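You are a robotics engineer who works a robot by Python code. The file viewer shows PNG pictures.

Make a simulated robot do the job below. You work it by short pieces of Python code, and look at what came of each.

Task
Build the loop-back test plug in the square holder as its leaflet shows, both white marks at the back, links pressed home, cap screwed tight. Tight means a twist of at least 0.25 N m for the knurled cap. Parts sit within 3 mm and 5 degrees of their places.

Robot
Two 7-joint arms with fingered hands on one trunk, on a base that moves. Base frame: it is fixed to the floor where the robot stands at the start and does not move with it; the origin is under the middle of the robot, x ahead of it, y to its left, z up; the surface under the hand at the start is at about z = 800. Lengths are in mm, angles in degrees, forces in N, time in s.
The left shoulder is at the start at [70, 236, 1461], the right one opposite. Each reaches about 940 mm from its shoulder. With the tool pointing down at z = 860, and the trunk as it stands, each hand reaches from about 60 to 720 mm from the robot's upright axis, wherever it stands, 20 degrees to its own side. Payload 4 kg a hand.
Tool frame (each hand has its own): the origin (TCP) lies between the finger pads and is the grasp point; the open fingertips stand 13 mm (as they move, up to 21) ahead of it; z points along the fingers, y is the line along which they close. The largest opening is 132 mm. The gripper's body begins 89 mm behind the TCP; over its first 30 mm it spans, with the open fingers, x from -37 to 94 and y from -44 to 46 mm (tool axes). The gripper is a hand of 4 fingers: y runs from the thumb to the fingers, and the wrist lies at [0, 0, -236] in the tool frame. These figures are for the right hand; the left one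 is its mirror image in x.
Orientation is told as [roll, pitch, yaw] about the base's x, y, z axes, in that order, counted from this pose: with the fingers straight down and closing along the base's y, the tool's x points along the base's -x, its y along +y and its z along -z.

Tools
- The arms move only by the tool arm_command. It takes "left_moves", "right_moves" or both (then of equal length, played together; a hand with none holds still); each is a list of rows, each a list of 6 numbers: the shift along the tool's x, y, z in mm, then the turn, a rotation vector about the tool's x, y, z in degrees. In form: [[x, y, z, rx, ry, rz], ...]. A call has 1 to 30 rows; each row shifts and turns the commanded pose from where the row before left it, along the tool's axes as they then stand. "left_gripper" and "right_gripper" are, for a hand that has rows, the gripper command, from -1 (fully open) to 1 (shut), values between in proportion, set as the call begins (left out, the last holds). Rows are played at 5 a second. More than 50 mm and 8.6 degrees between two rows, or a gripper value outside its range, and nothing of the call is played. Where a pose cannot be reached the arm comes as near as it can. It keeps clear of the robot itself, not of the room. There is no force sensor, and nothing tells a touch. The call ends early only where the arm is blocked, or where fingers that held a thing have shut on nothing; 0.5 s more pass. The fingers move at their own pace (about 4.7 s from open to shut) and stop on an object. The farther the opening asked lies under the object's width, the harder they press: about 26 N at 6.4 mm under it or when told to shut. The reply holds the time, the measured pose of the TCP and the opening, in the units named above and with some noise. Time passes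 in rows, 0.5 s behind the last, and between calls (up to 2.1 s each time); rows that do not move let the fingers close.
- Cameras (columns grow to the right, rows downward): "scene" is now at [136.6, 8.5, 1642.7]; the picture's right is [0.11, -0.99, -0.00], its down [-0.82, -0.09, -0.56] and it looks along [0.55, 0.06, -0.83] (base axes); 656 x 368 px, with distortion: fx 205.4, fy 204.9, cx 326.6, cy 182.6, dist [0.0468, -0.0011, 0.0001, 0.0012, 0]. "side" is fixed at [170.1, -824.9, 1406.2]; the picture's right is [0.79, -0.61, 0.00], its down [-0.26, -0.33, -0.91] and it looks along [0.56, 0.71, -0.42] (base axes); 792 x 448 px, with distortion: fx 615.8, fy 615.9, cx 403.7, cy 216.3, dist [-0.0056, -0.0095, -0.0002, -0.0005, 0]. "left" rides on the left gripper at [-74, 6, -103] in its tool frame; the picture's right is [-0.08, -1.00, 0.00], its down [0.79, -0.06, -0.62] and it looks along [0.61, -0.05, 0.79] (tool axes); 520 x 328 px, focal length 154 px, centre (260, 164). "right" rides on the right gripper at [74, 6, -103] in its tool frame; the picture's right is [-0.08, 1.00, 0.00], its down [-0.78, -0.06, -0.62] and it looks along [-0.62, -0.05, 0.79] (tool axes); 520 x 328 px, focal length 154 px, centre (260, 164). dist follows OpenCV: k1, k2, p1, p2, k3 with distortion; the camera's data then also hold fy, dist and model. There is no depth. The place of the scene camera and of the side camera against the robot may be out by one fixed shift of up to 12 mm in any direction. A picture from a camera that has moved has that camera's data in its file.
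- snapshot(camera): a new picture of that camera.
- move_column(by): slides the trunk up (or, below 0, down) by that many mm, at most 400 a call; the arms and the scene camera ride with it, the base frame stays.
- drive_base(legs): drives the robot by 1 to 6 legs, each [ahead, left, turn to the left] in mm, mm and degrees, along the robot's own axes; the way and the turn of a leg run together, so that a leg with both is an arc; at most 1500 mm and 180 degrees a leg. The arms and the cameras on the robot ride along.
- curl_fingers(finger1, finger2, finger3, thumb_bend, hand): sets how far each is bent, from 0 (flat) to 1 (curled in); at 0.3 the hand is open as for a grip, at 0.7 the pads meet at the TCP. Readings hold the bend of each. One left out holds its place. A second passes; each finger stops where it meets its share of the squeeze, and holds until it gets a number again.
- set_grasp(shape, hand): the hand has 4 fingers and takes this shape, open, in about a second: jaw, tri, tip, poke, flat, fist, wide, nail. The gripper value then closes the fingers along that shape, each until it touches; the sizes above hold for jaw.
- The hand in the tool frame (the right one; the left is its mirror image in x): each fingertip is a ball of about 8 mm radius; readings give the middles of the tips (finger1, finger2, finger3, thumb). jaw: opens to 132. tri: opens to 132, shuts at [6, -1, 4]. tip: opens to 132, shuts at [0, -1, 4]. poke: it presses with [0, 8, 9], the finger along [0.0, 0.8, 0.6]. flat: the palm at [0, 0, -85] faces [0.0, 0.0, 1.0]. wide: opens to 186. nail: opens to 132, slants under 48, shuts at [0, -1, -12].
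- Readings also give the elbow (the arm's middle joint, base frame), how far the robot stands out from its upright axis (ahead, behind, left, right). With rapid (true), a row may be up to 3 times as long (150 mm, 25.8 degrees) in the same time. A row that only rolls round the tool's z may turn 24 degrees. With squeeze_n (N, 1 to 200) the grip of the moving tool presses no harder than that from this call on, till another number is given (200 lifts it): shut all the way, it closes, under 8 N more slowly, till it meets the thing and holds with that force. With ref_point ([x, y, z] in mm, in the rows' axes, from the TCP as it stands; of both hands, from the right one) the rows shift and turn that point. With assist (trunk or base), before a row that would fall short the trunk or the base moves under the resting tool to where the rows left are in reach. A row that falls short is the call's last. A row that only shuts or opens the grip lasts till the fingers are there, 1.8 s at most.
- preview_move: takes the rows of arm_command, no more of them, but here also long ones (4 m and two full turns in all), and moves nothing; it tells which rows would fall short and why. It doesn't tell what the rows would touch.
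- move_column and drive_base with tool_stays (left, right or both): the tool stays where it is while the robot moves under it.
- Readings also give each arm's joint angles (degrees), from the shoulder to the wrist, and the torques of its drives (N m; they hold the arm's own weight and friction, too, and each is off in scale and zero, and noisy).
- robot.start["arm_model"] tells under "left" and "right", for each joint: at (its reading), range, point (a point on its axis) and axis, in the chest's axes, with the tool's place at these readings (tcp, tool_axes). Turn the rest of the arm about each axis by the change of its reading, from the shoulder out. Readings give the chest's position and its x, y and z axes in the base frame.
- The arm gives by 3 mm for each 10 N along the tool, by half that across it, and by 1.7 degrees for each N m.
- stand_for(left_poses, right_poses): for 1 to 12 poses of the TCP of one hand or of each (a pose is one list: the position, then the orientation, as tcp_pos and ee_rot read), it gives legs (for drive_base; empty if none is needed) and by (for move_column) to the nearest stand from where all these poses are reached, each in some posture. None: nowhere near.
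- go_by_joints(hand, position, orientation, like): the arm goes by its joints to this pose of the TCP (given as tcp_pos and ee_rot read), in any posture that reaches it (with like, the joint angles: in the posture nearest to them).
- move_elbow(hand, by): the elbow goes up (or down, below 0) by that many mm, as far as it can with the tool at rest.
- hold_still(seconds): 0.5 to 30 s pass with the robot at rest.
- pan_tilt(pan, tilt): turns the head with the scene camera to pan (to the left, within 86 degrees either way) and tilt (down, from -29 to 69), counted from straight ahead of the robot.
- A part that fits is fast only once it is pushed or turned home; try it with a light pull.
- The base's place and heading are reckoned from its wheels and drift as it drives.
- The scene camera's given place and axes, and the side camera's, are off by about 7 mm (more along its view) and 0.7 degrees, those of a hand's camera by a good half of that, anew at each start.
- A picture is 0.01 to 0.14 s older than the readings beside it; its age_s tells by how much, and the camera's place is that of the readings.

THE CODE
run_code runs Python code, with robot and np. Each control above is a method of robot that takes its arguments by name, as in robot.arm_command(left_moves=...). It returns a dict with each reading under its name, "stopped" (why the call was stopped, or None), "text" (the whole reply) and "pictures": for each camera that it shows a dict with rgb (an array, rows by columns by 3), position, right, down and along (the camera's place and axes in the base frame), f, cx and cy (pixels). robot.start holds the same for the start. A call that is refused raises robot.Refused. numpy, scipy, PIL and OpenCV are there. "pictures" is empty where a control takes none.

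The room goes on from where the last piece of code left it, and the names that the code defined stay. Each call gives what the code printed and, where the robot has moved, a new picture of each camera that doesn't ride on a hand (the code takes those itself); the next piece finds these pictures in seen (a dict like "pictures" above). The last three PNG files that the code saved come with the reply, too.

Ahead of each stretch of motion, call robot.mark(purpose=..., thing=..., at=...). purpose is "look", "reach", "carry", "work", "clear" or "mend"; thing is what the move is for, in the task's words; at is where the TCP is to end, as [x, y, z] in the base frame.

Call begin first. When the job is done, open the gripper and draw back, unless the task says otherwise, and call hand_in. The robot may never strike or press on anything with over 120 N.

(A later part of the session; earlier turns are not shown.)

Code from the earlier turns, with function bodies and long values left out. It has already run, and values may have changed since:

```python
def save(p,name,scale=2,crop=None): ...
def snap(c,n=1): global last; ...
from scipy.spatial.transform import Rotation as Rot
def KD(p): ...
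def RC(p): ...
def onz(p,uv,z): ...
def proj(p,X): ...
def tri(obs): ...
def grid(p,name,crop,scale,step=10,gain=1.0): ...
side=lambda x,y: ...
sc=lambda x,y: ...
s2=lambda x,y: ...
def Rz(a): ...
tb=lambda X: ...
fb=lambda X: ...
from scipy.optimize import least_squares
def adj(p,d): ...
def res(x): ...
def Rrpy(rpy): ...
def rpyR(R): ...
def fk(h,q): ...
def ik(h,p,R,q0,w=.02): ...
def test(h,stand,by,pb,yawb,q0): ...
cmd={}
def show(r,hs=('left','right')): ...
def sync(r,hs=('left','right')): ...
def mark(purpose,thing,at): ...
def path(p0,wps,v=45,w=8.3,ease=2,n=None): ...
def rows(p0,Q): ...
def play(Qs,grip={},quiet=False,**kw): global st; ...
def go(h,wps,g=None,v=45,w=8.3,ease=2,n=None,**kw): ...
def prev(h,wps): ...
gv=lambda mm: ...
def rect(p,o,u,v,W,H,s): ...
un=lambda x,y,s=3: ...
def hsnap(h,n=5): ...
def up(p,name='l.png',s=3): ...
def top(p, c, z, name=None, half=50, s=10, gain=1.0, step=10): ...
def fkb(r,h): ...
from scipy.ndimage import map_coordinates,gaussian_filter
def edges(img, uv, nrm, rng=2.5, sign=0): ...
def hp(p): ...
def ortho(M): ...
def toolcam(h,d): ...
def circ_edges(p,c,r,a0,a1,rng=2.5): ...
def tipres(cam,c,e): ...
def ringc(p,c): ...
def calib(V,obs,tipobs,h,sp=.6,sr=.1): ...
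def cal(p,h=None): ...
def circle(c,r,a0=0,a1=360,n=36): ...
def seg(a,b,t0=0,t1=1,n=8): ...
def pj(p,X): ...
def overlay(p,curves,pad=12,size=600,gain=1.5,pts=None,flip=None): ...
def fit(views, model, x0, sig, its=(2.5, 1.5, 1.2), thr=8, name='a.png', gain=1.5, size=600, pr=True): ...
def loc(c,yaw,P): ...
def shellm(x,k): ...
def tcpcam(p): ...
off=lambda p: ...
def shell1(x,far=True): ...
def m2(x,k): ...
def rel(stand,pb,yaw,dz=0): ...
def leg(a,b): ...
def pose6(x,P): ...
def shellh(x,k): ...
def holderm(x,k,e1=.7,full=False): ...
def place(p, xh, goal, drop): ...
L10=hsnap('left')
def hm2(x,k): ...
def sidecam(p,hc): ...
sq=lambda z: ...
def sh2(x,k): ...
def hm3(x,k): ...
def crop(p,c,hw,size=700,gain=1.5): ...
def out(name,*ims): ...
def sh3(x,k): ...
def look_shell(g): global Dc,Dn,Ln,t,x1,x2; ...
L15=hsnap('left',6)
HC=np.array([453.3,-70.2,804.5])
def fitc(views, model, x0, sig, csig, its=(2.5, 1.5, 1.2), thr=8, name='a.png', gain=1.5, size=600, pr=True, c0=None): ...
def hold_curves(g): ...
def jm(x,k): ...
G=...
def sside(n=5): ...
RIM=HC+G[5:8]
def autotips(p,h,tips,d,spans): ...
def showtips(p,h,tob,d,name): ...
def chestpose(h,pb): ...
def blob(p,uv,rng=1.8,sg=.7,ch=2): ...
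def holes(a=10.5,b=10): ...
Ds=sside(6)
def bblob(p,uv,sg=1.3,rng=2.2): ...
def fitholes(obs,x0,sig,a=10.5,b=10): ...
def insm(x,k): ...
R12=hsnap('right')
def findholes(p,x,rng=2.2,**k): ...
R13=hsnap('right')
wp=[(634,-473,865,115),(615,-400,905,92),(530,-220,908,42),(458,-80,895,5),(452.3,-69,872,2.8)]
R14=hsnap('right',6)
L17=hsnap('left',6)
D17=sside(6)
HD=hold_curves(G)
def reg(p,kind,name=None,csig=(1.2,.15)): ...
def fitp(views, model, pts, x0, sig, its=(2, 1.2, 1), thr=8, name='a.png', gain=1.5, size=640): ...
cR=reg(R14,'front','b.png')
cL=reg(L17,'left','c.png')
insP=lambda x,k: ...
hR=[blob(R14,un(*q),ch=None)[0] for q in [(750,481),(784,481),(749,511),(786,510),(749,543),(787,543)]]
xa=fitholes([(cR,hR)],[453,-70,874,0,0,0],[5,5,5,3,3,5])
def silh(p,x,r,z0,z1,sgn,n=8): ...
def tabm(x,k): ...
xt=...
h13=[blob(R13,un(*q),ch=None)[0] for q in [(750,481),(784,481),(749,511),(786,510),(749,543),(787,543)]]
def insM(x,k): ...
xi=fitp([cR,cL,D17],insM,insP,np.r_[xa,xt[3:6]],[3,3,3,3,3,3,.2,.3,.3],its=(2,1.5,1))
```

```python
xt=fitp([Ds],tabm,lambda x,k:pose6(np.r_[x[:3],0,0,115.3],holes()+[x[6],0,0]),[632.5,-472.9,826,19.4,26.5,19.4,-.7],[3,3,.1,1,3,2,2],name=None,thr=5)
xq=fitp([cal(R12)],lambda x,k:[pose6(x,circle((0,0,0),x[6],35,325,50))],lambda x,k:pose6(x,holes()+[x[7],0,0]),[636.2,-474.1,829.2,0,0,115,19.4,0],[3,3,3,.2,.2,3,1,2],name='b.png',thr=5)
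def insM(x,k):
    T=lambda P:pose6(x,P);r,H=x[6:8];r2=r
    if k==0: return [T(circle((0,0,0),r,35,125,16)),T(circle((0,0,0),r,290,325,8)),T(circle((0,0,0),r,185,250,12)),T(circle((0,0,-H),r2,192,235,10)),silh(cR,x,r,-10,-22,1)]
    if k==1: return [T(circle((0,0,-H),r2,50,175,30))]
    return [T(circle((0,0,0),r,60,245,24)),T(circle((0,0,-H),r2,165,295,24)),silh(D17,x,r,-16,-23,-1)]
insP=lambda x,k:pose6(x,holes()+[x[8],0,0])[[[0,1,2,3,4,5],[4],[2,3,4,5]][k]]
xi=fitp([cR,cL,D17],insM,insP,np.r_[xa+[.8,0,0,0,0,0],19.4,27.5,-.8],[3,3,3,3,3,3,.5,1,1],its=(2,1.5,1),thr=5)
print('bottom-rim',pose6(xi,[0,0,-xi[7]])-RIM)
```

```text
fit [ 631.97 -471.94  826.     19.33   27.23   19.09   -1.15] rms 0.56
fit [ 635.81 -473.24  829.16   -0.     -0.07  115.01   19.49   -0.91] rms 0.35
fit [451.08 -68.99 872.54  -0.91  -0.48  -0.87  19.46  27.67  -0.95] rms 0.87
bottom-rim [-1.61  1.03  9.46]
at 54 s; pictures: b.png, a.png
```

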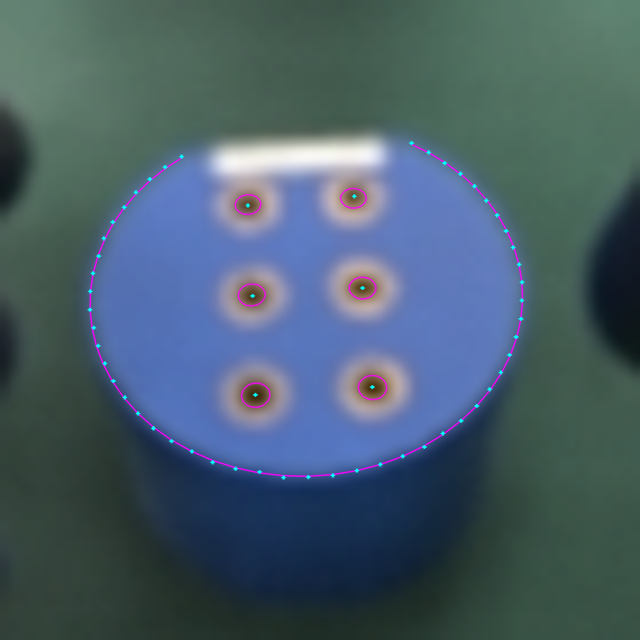

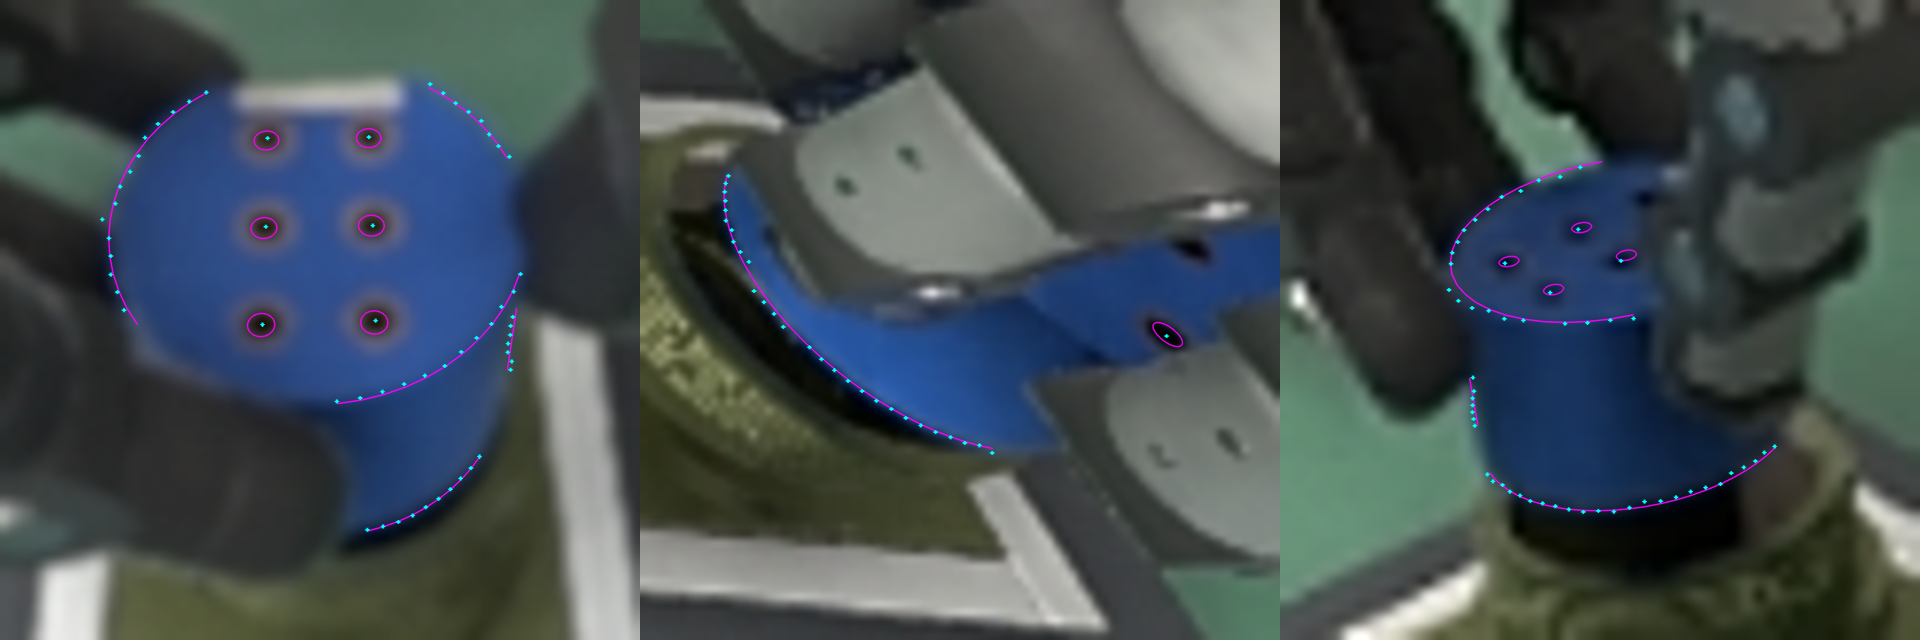

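```python
IG=xi[6:9].copy()
def look_ins(dx):
    global xi,cR,cL,D17
    Rn=hsnap('right',5);Ln=hsnap('left',5);D17=sside(5);print('off',off(Rn))
    cR=reg(Rn,'front');cL=reg(Ln,'left')
    x0=xi.copy();x0[:6]+=dx
    xi=fitp([cR,cL,D17],insM,insP,x0,[3,3,3,2,2,2,.02,.02,.02],its=(2,1.2,.8),thr=5)
    print('bottom-rim',pose6(xi,[0,0,-xi[7]])-RIM)
    out('b.png',crop(cR,RIM+[0,0,10],45,640),crop(cL,RIM+[0,0,10],45,640),crop(D17,RIM+[0,0,10],30,640))
dx=np.array([1.75,-1.25,-7.7,.4,.4,.7])
go('right',[cmd['right']+dx],v=5,ease=1)
look_ins(dx)
```

```text
t 55.2 stopped: None base [202.5, -208.5, 15.5] chest [209.1, -204.7, 1411.8]
right tcp(bench) [453.1  -70.35 864.8 ] [0.4 0.5 3.5] cmd [454.05 -70.25 864.3    0.4    0.4    3.5 ] gap 25.0 
   q [66.6, -15.9, -112.1, 80.6, -70.6, -19.4, 98.2] tau [18.48, -5.27, 9.2, 3.38, 0.05, -0.05, 0.05] elbow [ 535. -329. 1271.] 
   tips [[23.3, 6.4, 5.3], [0.2, 23.8, 4.9], [-23.8, 11.1, 5.1], [0.2, -28.1, 2.6]] [0.71, 0.6, 0.67, 0.59]
off [0.34 1.91 0.88 0.02 0.13 0.01]
fit [0.] rms px 0.19 
 [[-0.54 -2.87 -0.03  0.1  -0.09  0.24]]
fit [0.] rms px 0.22 
 [[ 0.05  0.95  0.27 -0.    0.04  0.  ]]
fit [453.33 -70.62 864.82  -0.71  -0.55  -0.23  19.44  27.67  -0.95] rms 0.72
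bottom-rim [ 0.67 -0.5   1.75]
at 55 s; pictures: scene, side, a.png, b.png
```

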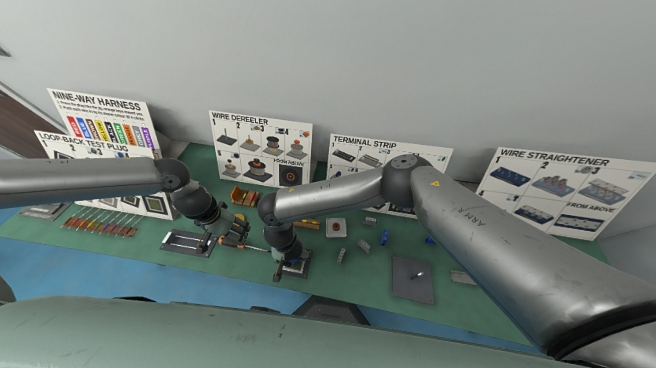

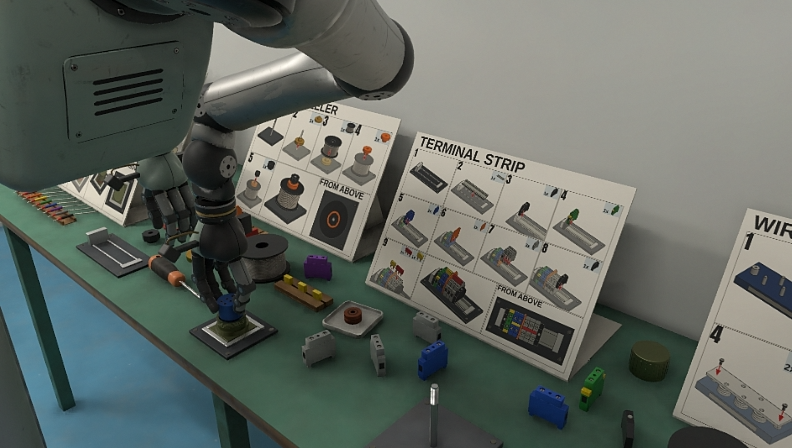

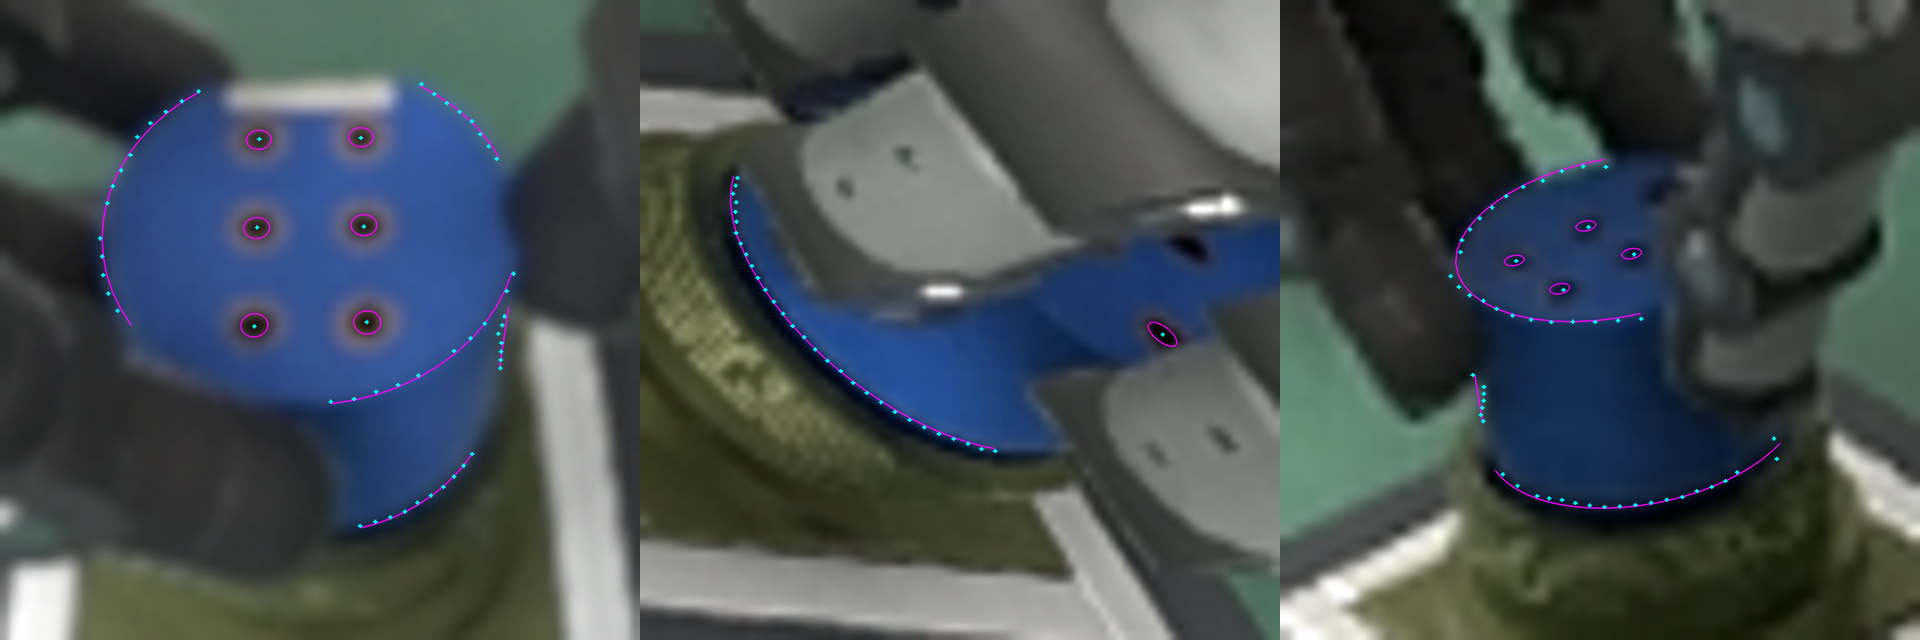

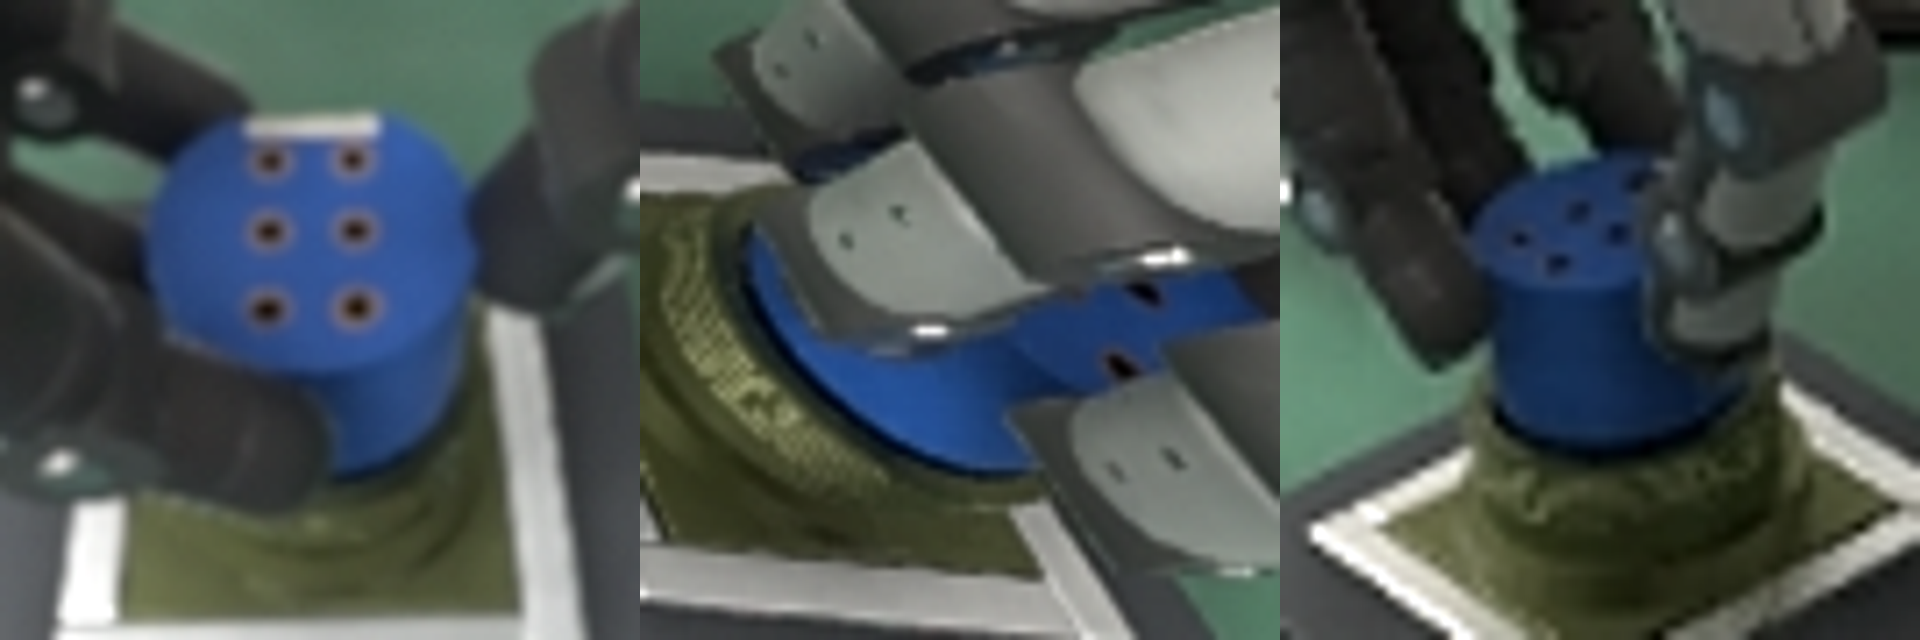

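```python
c=cmd['right'].copy()
play({'right':np.array([c+[-.55,.35,-.6,0,0,0],c+[-.6,.35,-2,0,0,0],c+[-.6,.35,-3.5,0,0,0],c+[-.55,.3,-5.2,0,0,0]])})
look_ins(np.array([-.5,.3,-4.5,0,0,0]))
```

```text
t 56.3 stopped: None base [202.5, -208.5, 15.5] chest [209.0, -204.7, 1411.8]
right tcp(bench) [453.7  -68.84 859.4 ] [0.4 0.5 3.5] cmd [453.5  -69.95 859.1    0.4    0.4    3.5 ] gap 25.0 
   q [66.1, -16.1, -112.6, 79.6, -69.9, -19.6, 97.6] tau [18.27, -5.53, 9.05, 3.31, 0.1, 0.1, -0.03] elbow [ 534. -329. 1268.] 
   tips [[23.3, 6.4, 5.3], [0.2, 23.8, 4.9], [-23.8, 11.1, 5.1], [0.2, -28.1, 2.6]] [0.71, 0.6, 0.67, 0.59]
off [ 1.54  1.18  0.19  0.   -0.04 -0.11]
fit [0.] rms px 0.13 
 [[ 0.12 -0.88  1.11  0.01  0.03  0.13]]
fit [0.] rms px 0.25 
 [[0.32 1.6  0.02 0.08 0.05 0.04]]
fit [453.49 -70.48 859.38   0.19  -1.88  -0.64  19.43  27.66  -0.95] rms 0.79
bottom-rim [ 1.48  0.07 -3.67]
at 56 s; pictures: scene, side, a.png, b.png
```

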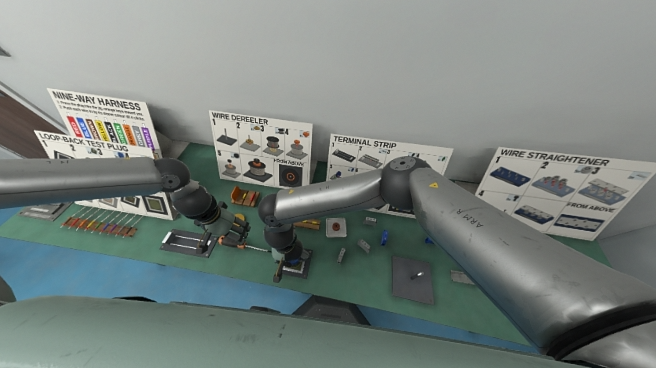

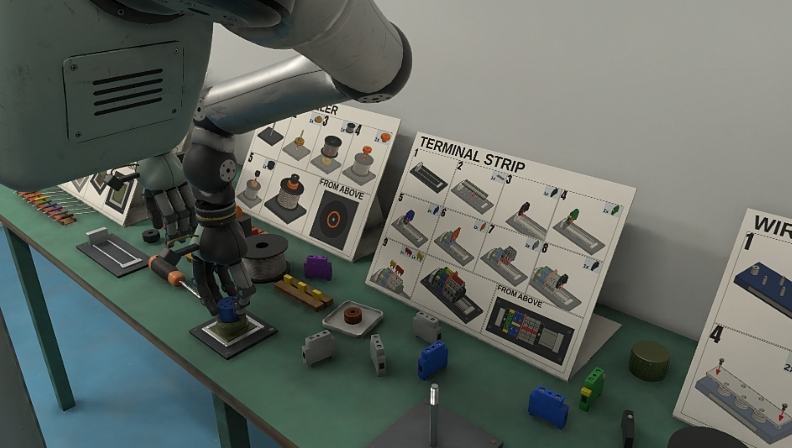

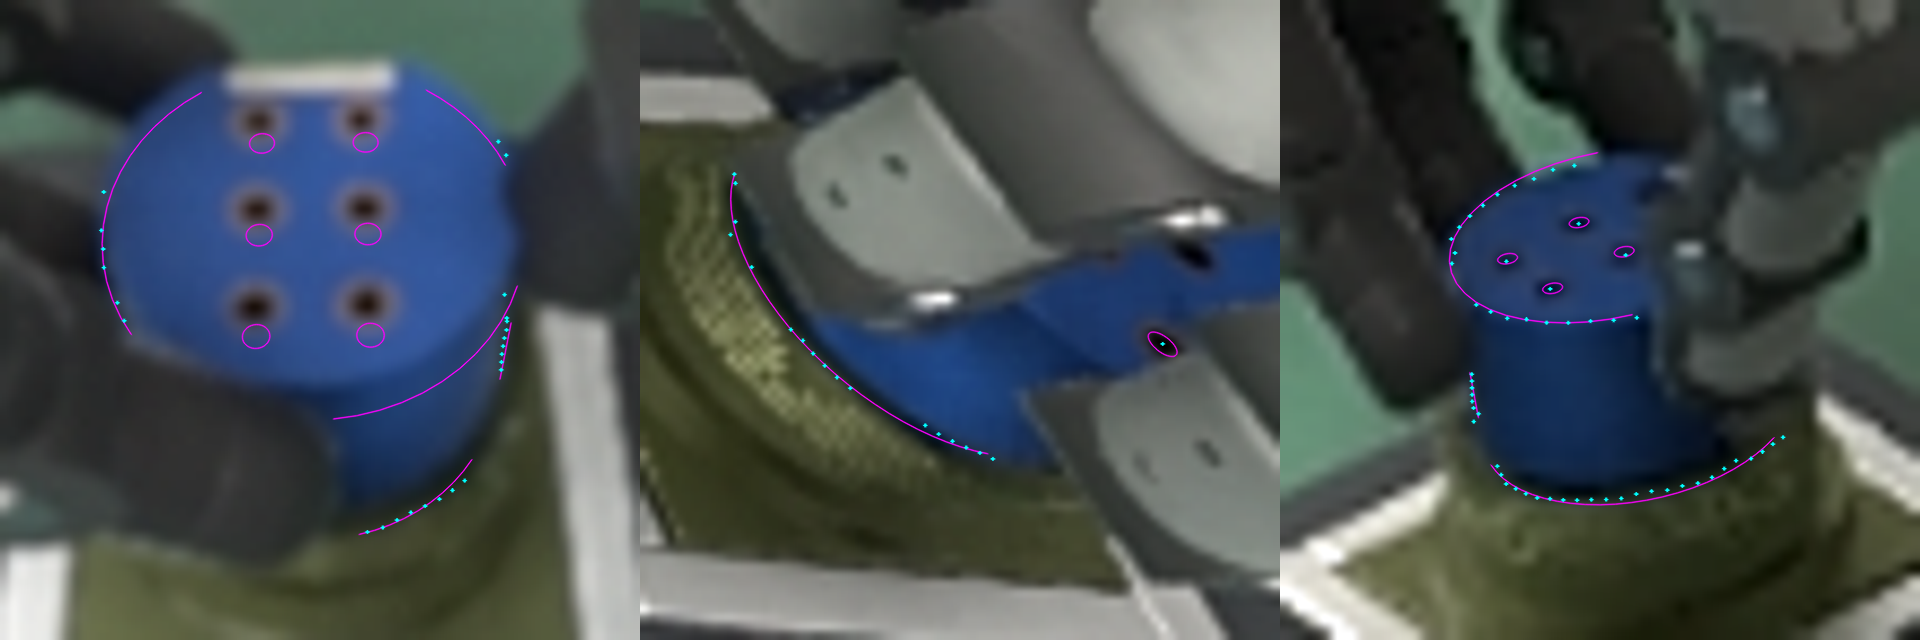

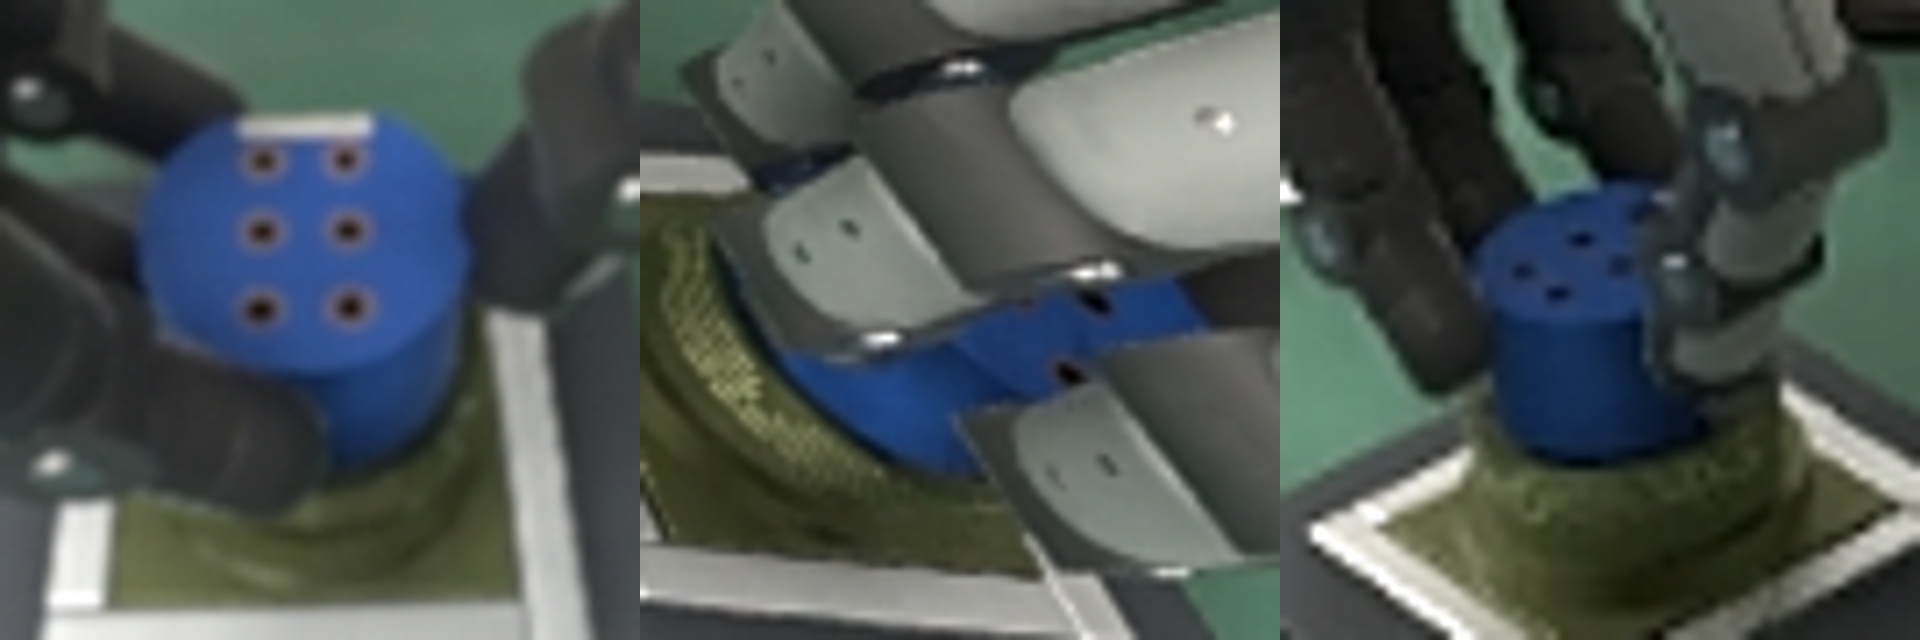

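```python
go('right',[cmd['right']+[-.3,0,-8.8,0,0,0]],v=4,ease=1)
mark('clear','blue insert',cmd['right']+[0,0,25,0,0,0])
c=cmd['right'].copy()
play({'right':np.r_[[c]*3,path(c,[c+[0,0,25,0,0,0]],v=15,ease=1)]},{'right':gv(52)})
R15=hsnap('right',6);L18=hsnap('left',6);D18=sside(6)
out('b.png',crop(cal(R15),RIM,45,640),crop(cal(L18),RIM,45,640),crop(D18,RIM,30,640))
```

```text
t 57.3 stopped: None base [202.5, -208.5, 15.5] chest [208.9, -204.7, 1411.8]
right tcp(bench) [452.53 -66.98 850.9 ] [0.4 0.5 3.5] cmd [453.2  -69.95 850.3    0.4    0.4    3.5 ] gap 25.0 
   q [65.2, -16.5, -113.3, 78.0, -68.9, -19.7, 96.4] tau [18.82, -4.88, 9.35, 3.96, 0.15, 0.06, 0.05] elbow [ 526. -327. 1264.] 
   tips [[23.3, 6.4, 5.3], [0.2, 23.8, 4.9], [-23.8, 11.1, 5.1], [0.2, -28.1, 2.6]] [0.71, 0.6, 0.67, 0.59]
t 59.9 stopped: None base [202.5, -208.5, 15.5] chest [209.0, -204.8, 1411.8]
right tcp(bench) [453.91 -67.76 874.6 ] [0.5 0.5 3.5] cmd [453.2  -69.95 875.3    0.4    0.4    3.5 ] gap 52.2 
   q [67.3, -15.6, -110.7, 81.9, -72.1, -19.4, 99.1] tau [18.41, -5.3, 9.06, 3.07, -0.08, 0.14, -0.03] elbow [ 536. -329. 1277.] 
   tips [[22.6, 34.2, 4.6], [0.7, 34.4, 5.1], [-22.8, 34.0, 4.0], [-0.1, -35.8, 2.7]] [0.54, 0.54, 0.54, 0.54]
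at 60 s; pictures: scene, side, b.png
```

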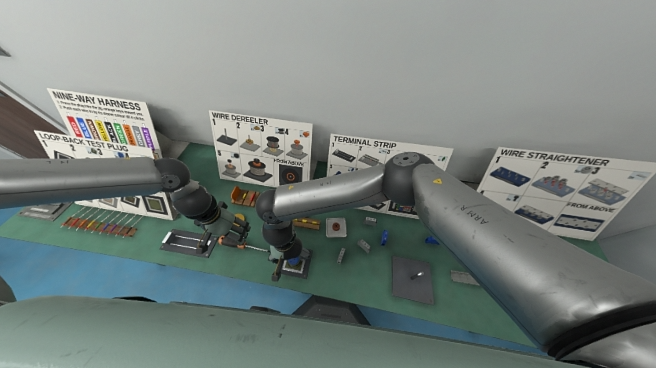

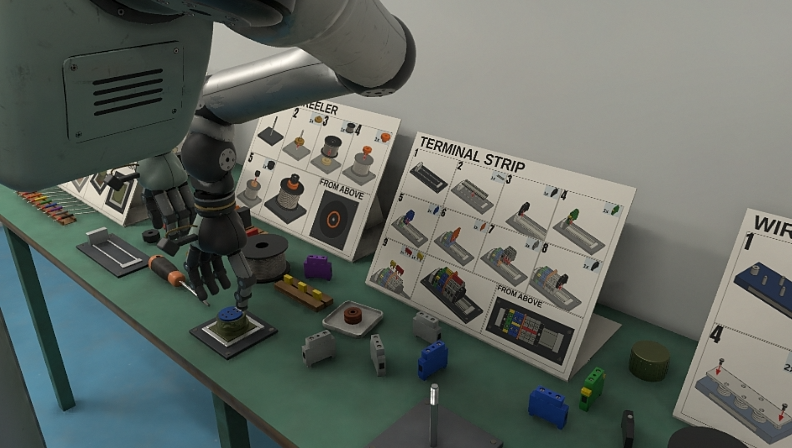

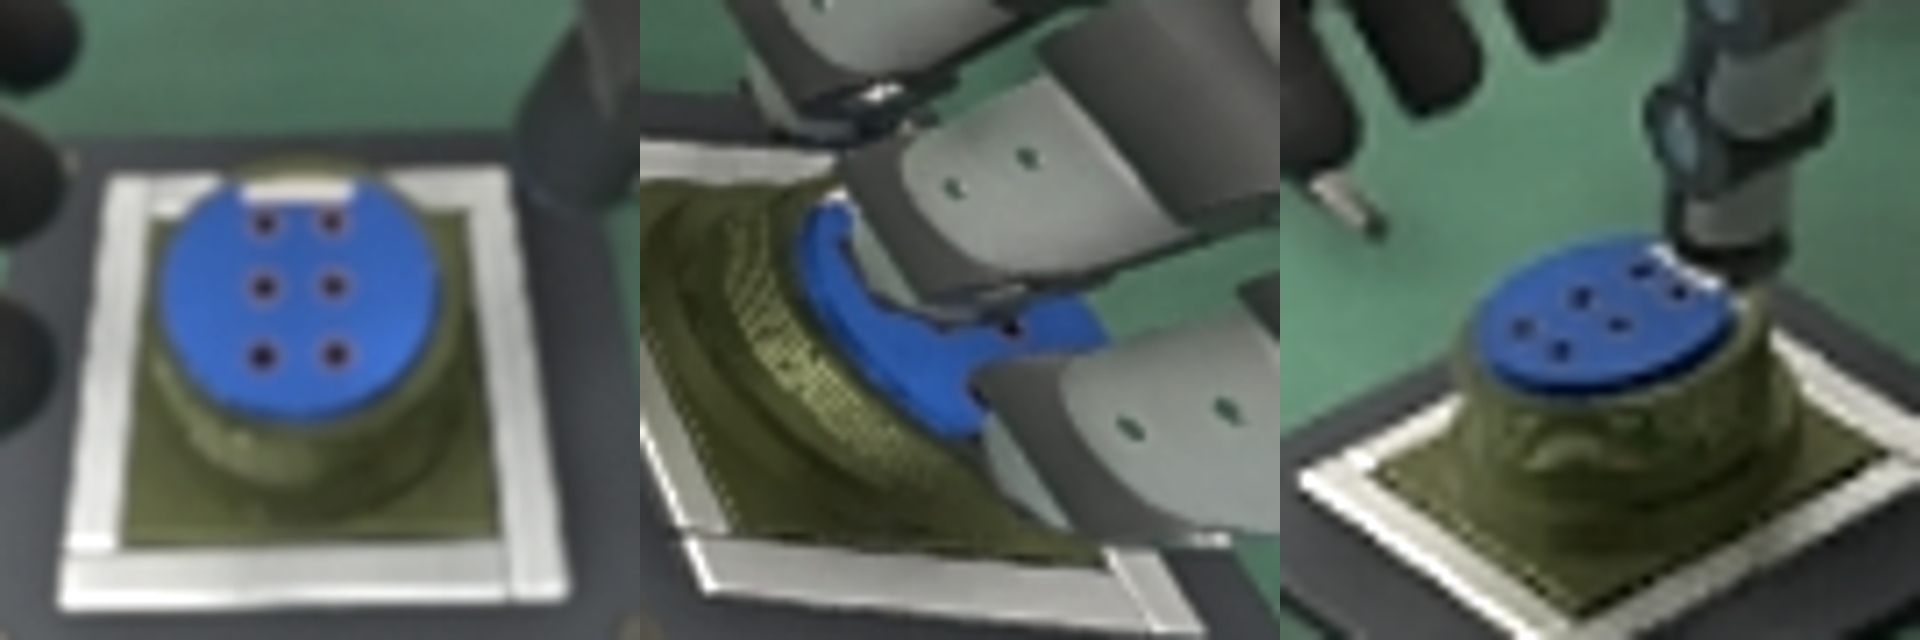

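```python
mark('clear','blue insert',(445,-290,885))
go('right',[(452,-110,888,2),(445,-290,885,0)],v=48,ease=1)
R16=hsnap('right',6);L19=hsnap('left',6);D19=sside(8)
KR=[HD[q] for q in ['of','or','if','ir','qf','qr']]+[HD['pb'][:10],HD['ob'][:10]]
def reg(p,kind,name=None,csig=(1.5,.15),pr=False):
    D=HD
    if isinstance(kind,str):
        cs={'front':[D['of'],D['if'],D['qf'],D['ol'][15:],D['il'][16:],D['or'][:8],D['ir'][:8],D['pl'][13:],D['pr'][:9]],
        'left':[D[q] for q in ['of','ol','if','il','qf','ql']]+[D['pb'][10:],D['ob'][10:]],'right':KR}[kind]
    else: cs=kind
    c=cal(p);U=[pj(c,q) for q in cs];N=[]
    for u in U:
        t=np.gradient(u,axis=0);n=np.c_[t[:,1],-t[:,0]];N.append(n/np.linalg.norm(n,axis=1)[:,None])
    U=np.vstack(U);N=np.vstack(N);g=p['rgb'].astype(float).sum(2);best=None
    for du in np.arange(-6,6.1,.5):
        for dv in np.arange(-6,6.1,.5):
            a=U+[du,dv]+N*.8;b=U+[du,dv]-N*.8
            s=np.sqrt(np.abs(map_coordinates(g,a.T[::-1],order=1)-map_coordinates(g,b.T[::-1],order=1))).sum()
            if best is None or s>best[0]: best=(s,du,dv)
    z=(fb(HC)-c['position'])@c['along']
    return fitc([c],lambda x,k:cs,[0],[1],[csig],name=name,its=(2,1.5,1.2),c0=[-best[1]*z/153.7,-best[2]*z/153.7,0,0,0,0],pr=pr)[1][0]
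cR=reg(R16,'right',pr=True);cL=reg(L19,'left',pr=True);c15=reg(R15,'front',pr=True)
HO=holes()+[-1,0,0]
xI=fitp([c15,cR,cL,D19],lambda x,k:[pose6(x,circle((0,0,0),19.45,35,325,40))],lambda x,k:pose6(x,HO),np.r_[RIM+[0,0,2.8],0,0,0],[2,2,2,.5,.5,2],size=480,thr=5)
print(xI[:3]-RIM)
def boxedges(p,x,dim,faces=None,n=8,skip=()):
    T,L,H=dim;Ro=Rot.from_euler('xyz',x[3:6],degrees=True).as_matrix();v=Ro.T@(tb(p['position'])-x[:3])
    lo=np.array([-T/2,-L/2,-H]);hi=np.array([T/2,L/2,0]);vis={(a,s):(v[a]>hi[a] if s else v[a]<lo[a]) for a in range(3) for s in (0,1)}
    nm={(0,0):'f',(0,1):'b',(1,0):'r',(1,1):'l',(2,0):'d',(2,1):'t'};E={}
    for a in range(3):
        b,c=[i for i in range(3) if i!=a]
        for sb in (0,1):
            for sc_ in (0,1):
                if faces is None and not(vis[b,sb] or vis[c,sc_]): continue
                A=np.zeros(3);A[b]=(lo,hi)[sb][b];A[c]=(lo,hi)[sc_][c];B=A.copy();A[a]=lo[a];B[a]=hi[a]
                m=1.6/(hi[a]-lo[a]);E[nm[b,sb]+nm[c,sc_]]=pose6(x,seg(A,B,m,1-m,n if a else 3))
    return E if faces is None else [E[k] for k in faces]
c10=reg(L10,'front');c15L=reg(L15,'front')
lk=[tb(tri([(c10,un(*a)),(D19,b)])[0]) for a,b in [((726,301),(287.7,276.2)),((799,304),(301.7,283.5)),((875,308),(316.5,291.3))]];print(lk)
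out('b.png',*[crop(p,lk[2],hw,480) for p,hw in ((c15L,25),(cL,25),(cR,25),(D19,20))])
```

```text
t 62.2 stopped: None base [202.5, -208.5, 15.5] chest [208.3, -206.0, 1411.6]
right tcp(bench) [ 446.09 -290.35  887.4 ] [0.1 0.2 0.2] cmd [ 445. -290.  885.    0.    0.   -0.] gap 52.2 
   q [73.7, 17.1, -119.2, 119.9, -67.1, -30.0, 104.8] tau [19.42, -0.62, 7.32, 5.06, 0.11, 0.14, -0.01] elbow [ 576. -525. 1302.] 
   tips [[22.6, 34.2, 4.6], [0.7, 34.4, 5.1], [-22.8, 34.0, 4.0], [-0.1, -35.8, 2.7]] [0.54, 0.54, 0.54, 0.54]
fit [0.] rms px 0.23 
 [[ 1.16 -2.13  0.72  0.07 -0.13  0.06]]
fit [0.] rms px 0.21 
 [[0.04 1.13 0.42 0.03 0.02 0.02]]
fit [0.] rms px 0.21 
 [[-0.28 -2.88  0.94  0.04 -0.02  0.17]]
fit [453.31 -69.44 838.1    0.04  -0.25   0.14] rms 1.14
[0.39 1.03 2.69]
[array([602.02, -31.31, 826.42]), array([602.47, -70.44, 826.43]), array([ 602.43, -110.65,  826.47])]
at 62 s; pictures: scene, side, a.png, b.png
```

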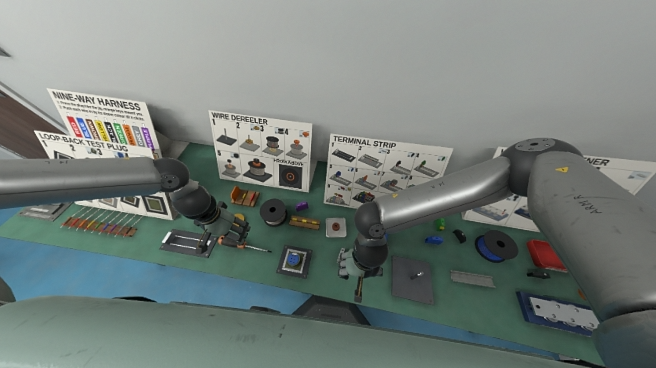

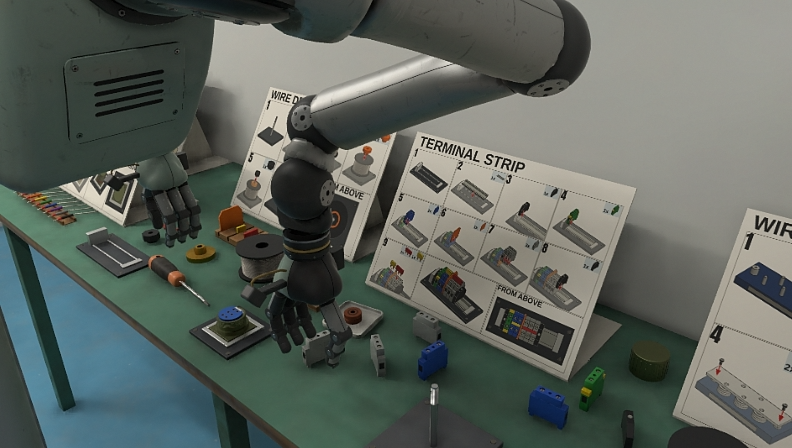

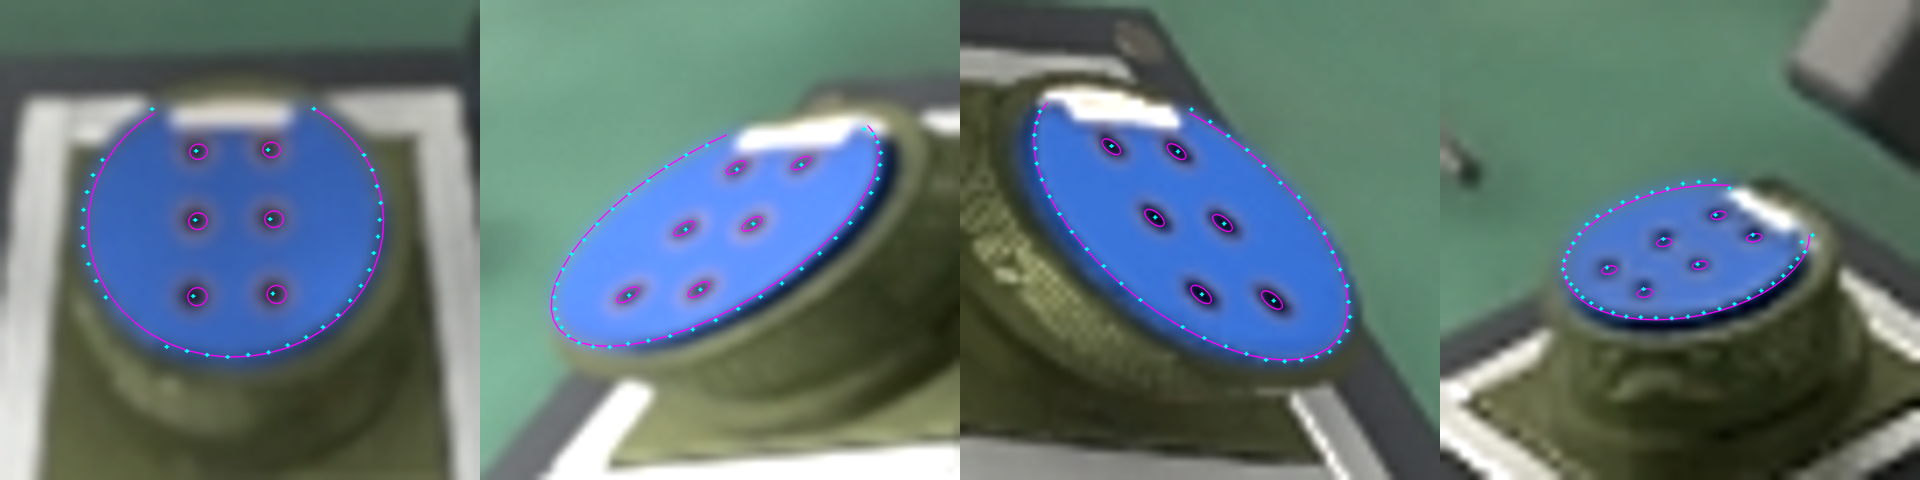

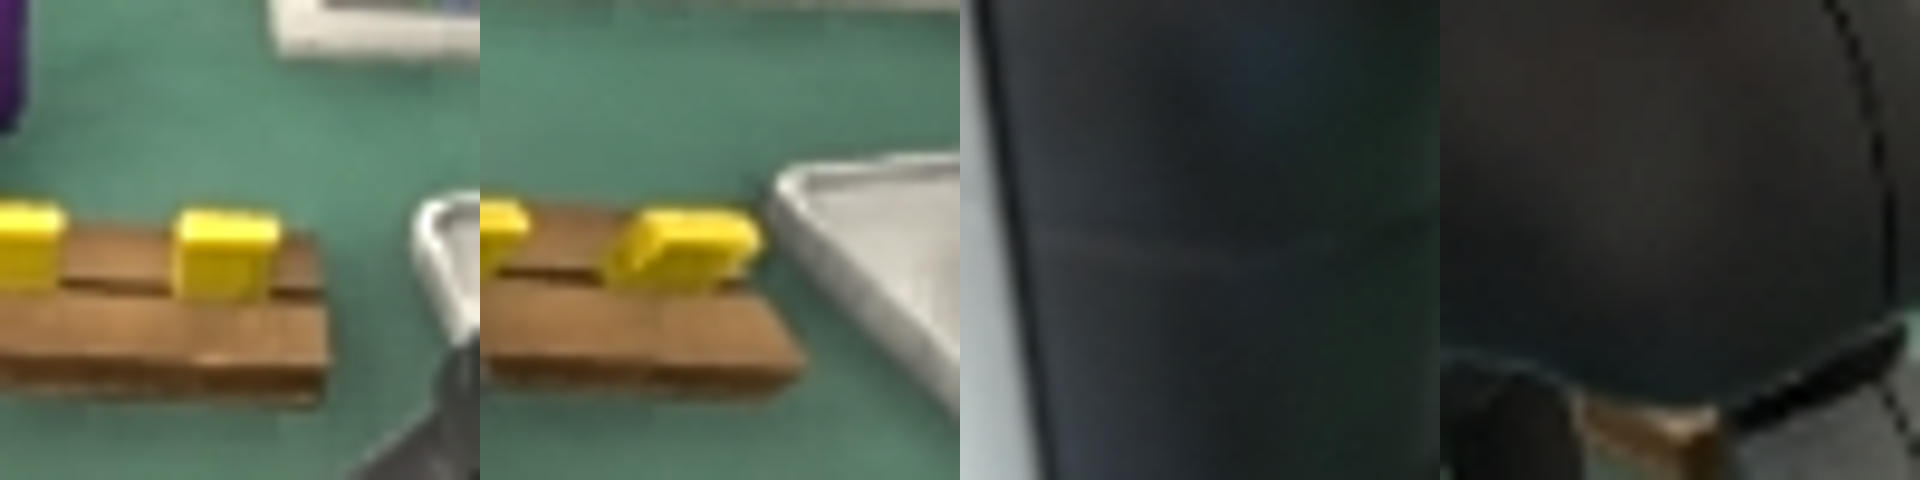

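```python
mark('reach','first link',(602.3,-30.5,826))
st=robot.set_grasp(shape='tip',hand='left');show(st,['left'])
wp=[(545,50,912,135),(602.3,-30.5,880,90)]
prev('left',wp+[(602.3,-30.5,826,90),(463,-69.4,870,90),(463,-69.4,850,90)])
```

```text
t 63.1 stopped: None base [202.5, -208.5, 15.5] chest [208.4, -205.9, 1411.6]
left tcp(bench) [479.38 142.96 913.4 ] [   0.1    0.  -180. ] cmd [480. 140. 915.   0.   0. 180.] gap 130.1 
   q [83.1, 71.5, -121.0, 119.8, -57.1, -19.8, 38.8] tau [10.15, 3.62, 4.76, 1.76, 0.0, 0.0, -0.04] elbow [ 322.  327. 1381.] 
   tips [[-23.8, 96.8, -7.7], [0.6, 72.9, 4.4], [23.4, 97.4, -7.9], [-0.1, -73.3, 5.2]] [0.07, 0.31, 0.05, 0.32]
18 every row is in reach
left fingertips at the last pose, as now bent (base frame): [[368.0, 25.0, 857.0], [396.0, 7.0, 844.0], [375.0, -21.0, 858.0], [539.0, 35.0, 844.0]]
at 63 s; pictures: scene, side
```

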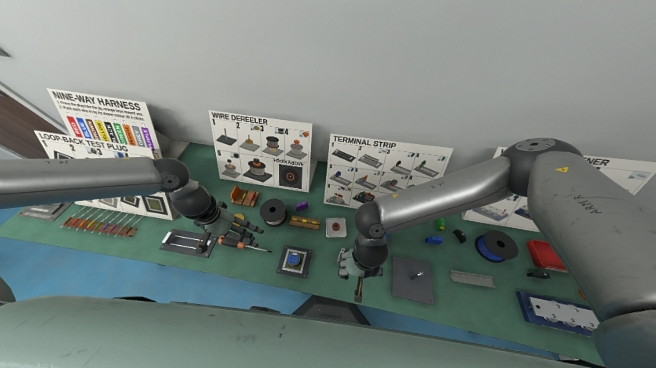

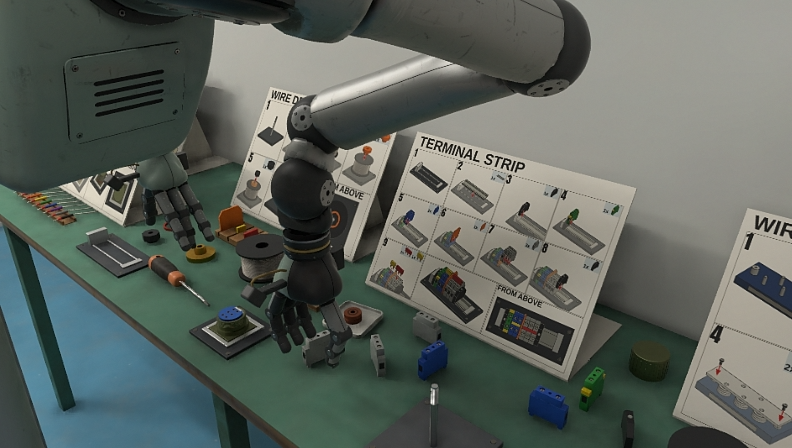

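```python
go('left',[(545,50,912,135),(598,-25,885,94),(603,-31,858,90)],g=gv(24),n=19)
L20=hsnap('left',6);print(off(L20));up(L20)
out('b.png',crop(cal(L20),(602,-55,822),50,1000,1.3))
```

```text
t 68.1 stopped: None base [202.5, -208.5, 15.5] chest [210.9, -207.5, 1411.3]
left tcp(bench) [601.62 -32.69 857.7 ] [ 0.  -0.1 89.9] cmd [603. -31. 858.   0.   0.  90.] gap 24.7 
   q [80.7, 30.4, -123.2, 97.0, -53.1, -12.5, -29.5] tau [16.7, 1.12, 4.84, 0.6, -0.2, 0.01, 0.04] elbow [ 509.  174. 1347.] 
   tips [[-23.2, 99.8, -9.5], [0.8, 19.1, 5.5], [23.1, 101.8, -11.1], [0.1, -22.1, 3.5]] [0.03, 0.63, 0.01, 0.63]
[-1.96 -2.18 -0.9   0.08 -0.15 -0.23]
at 68 s; pictures: scene, side, l.png, b.png
```

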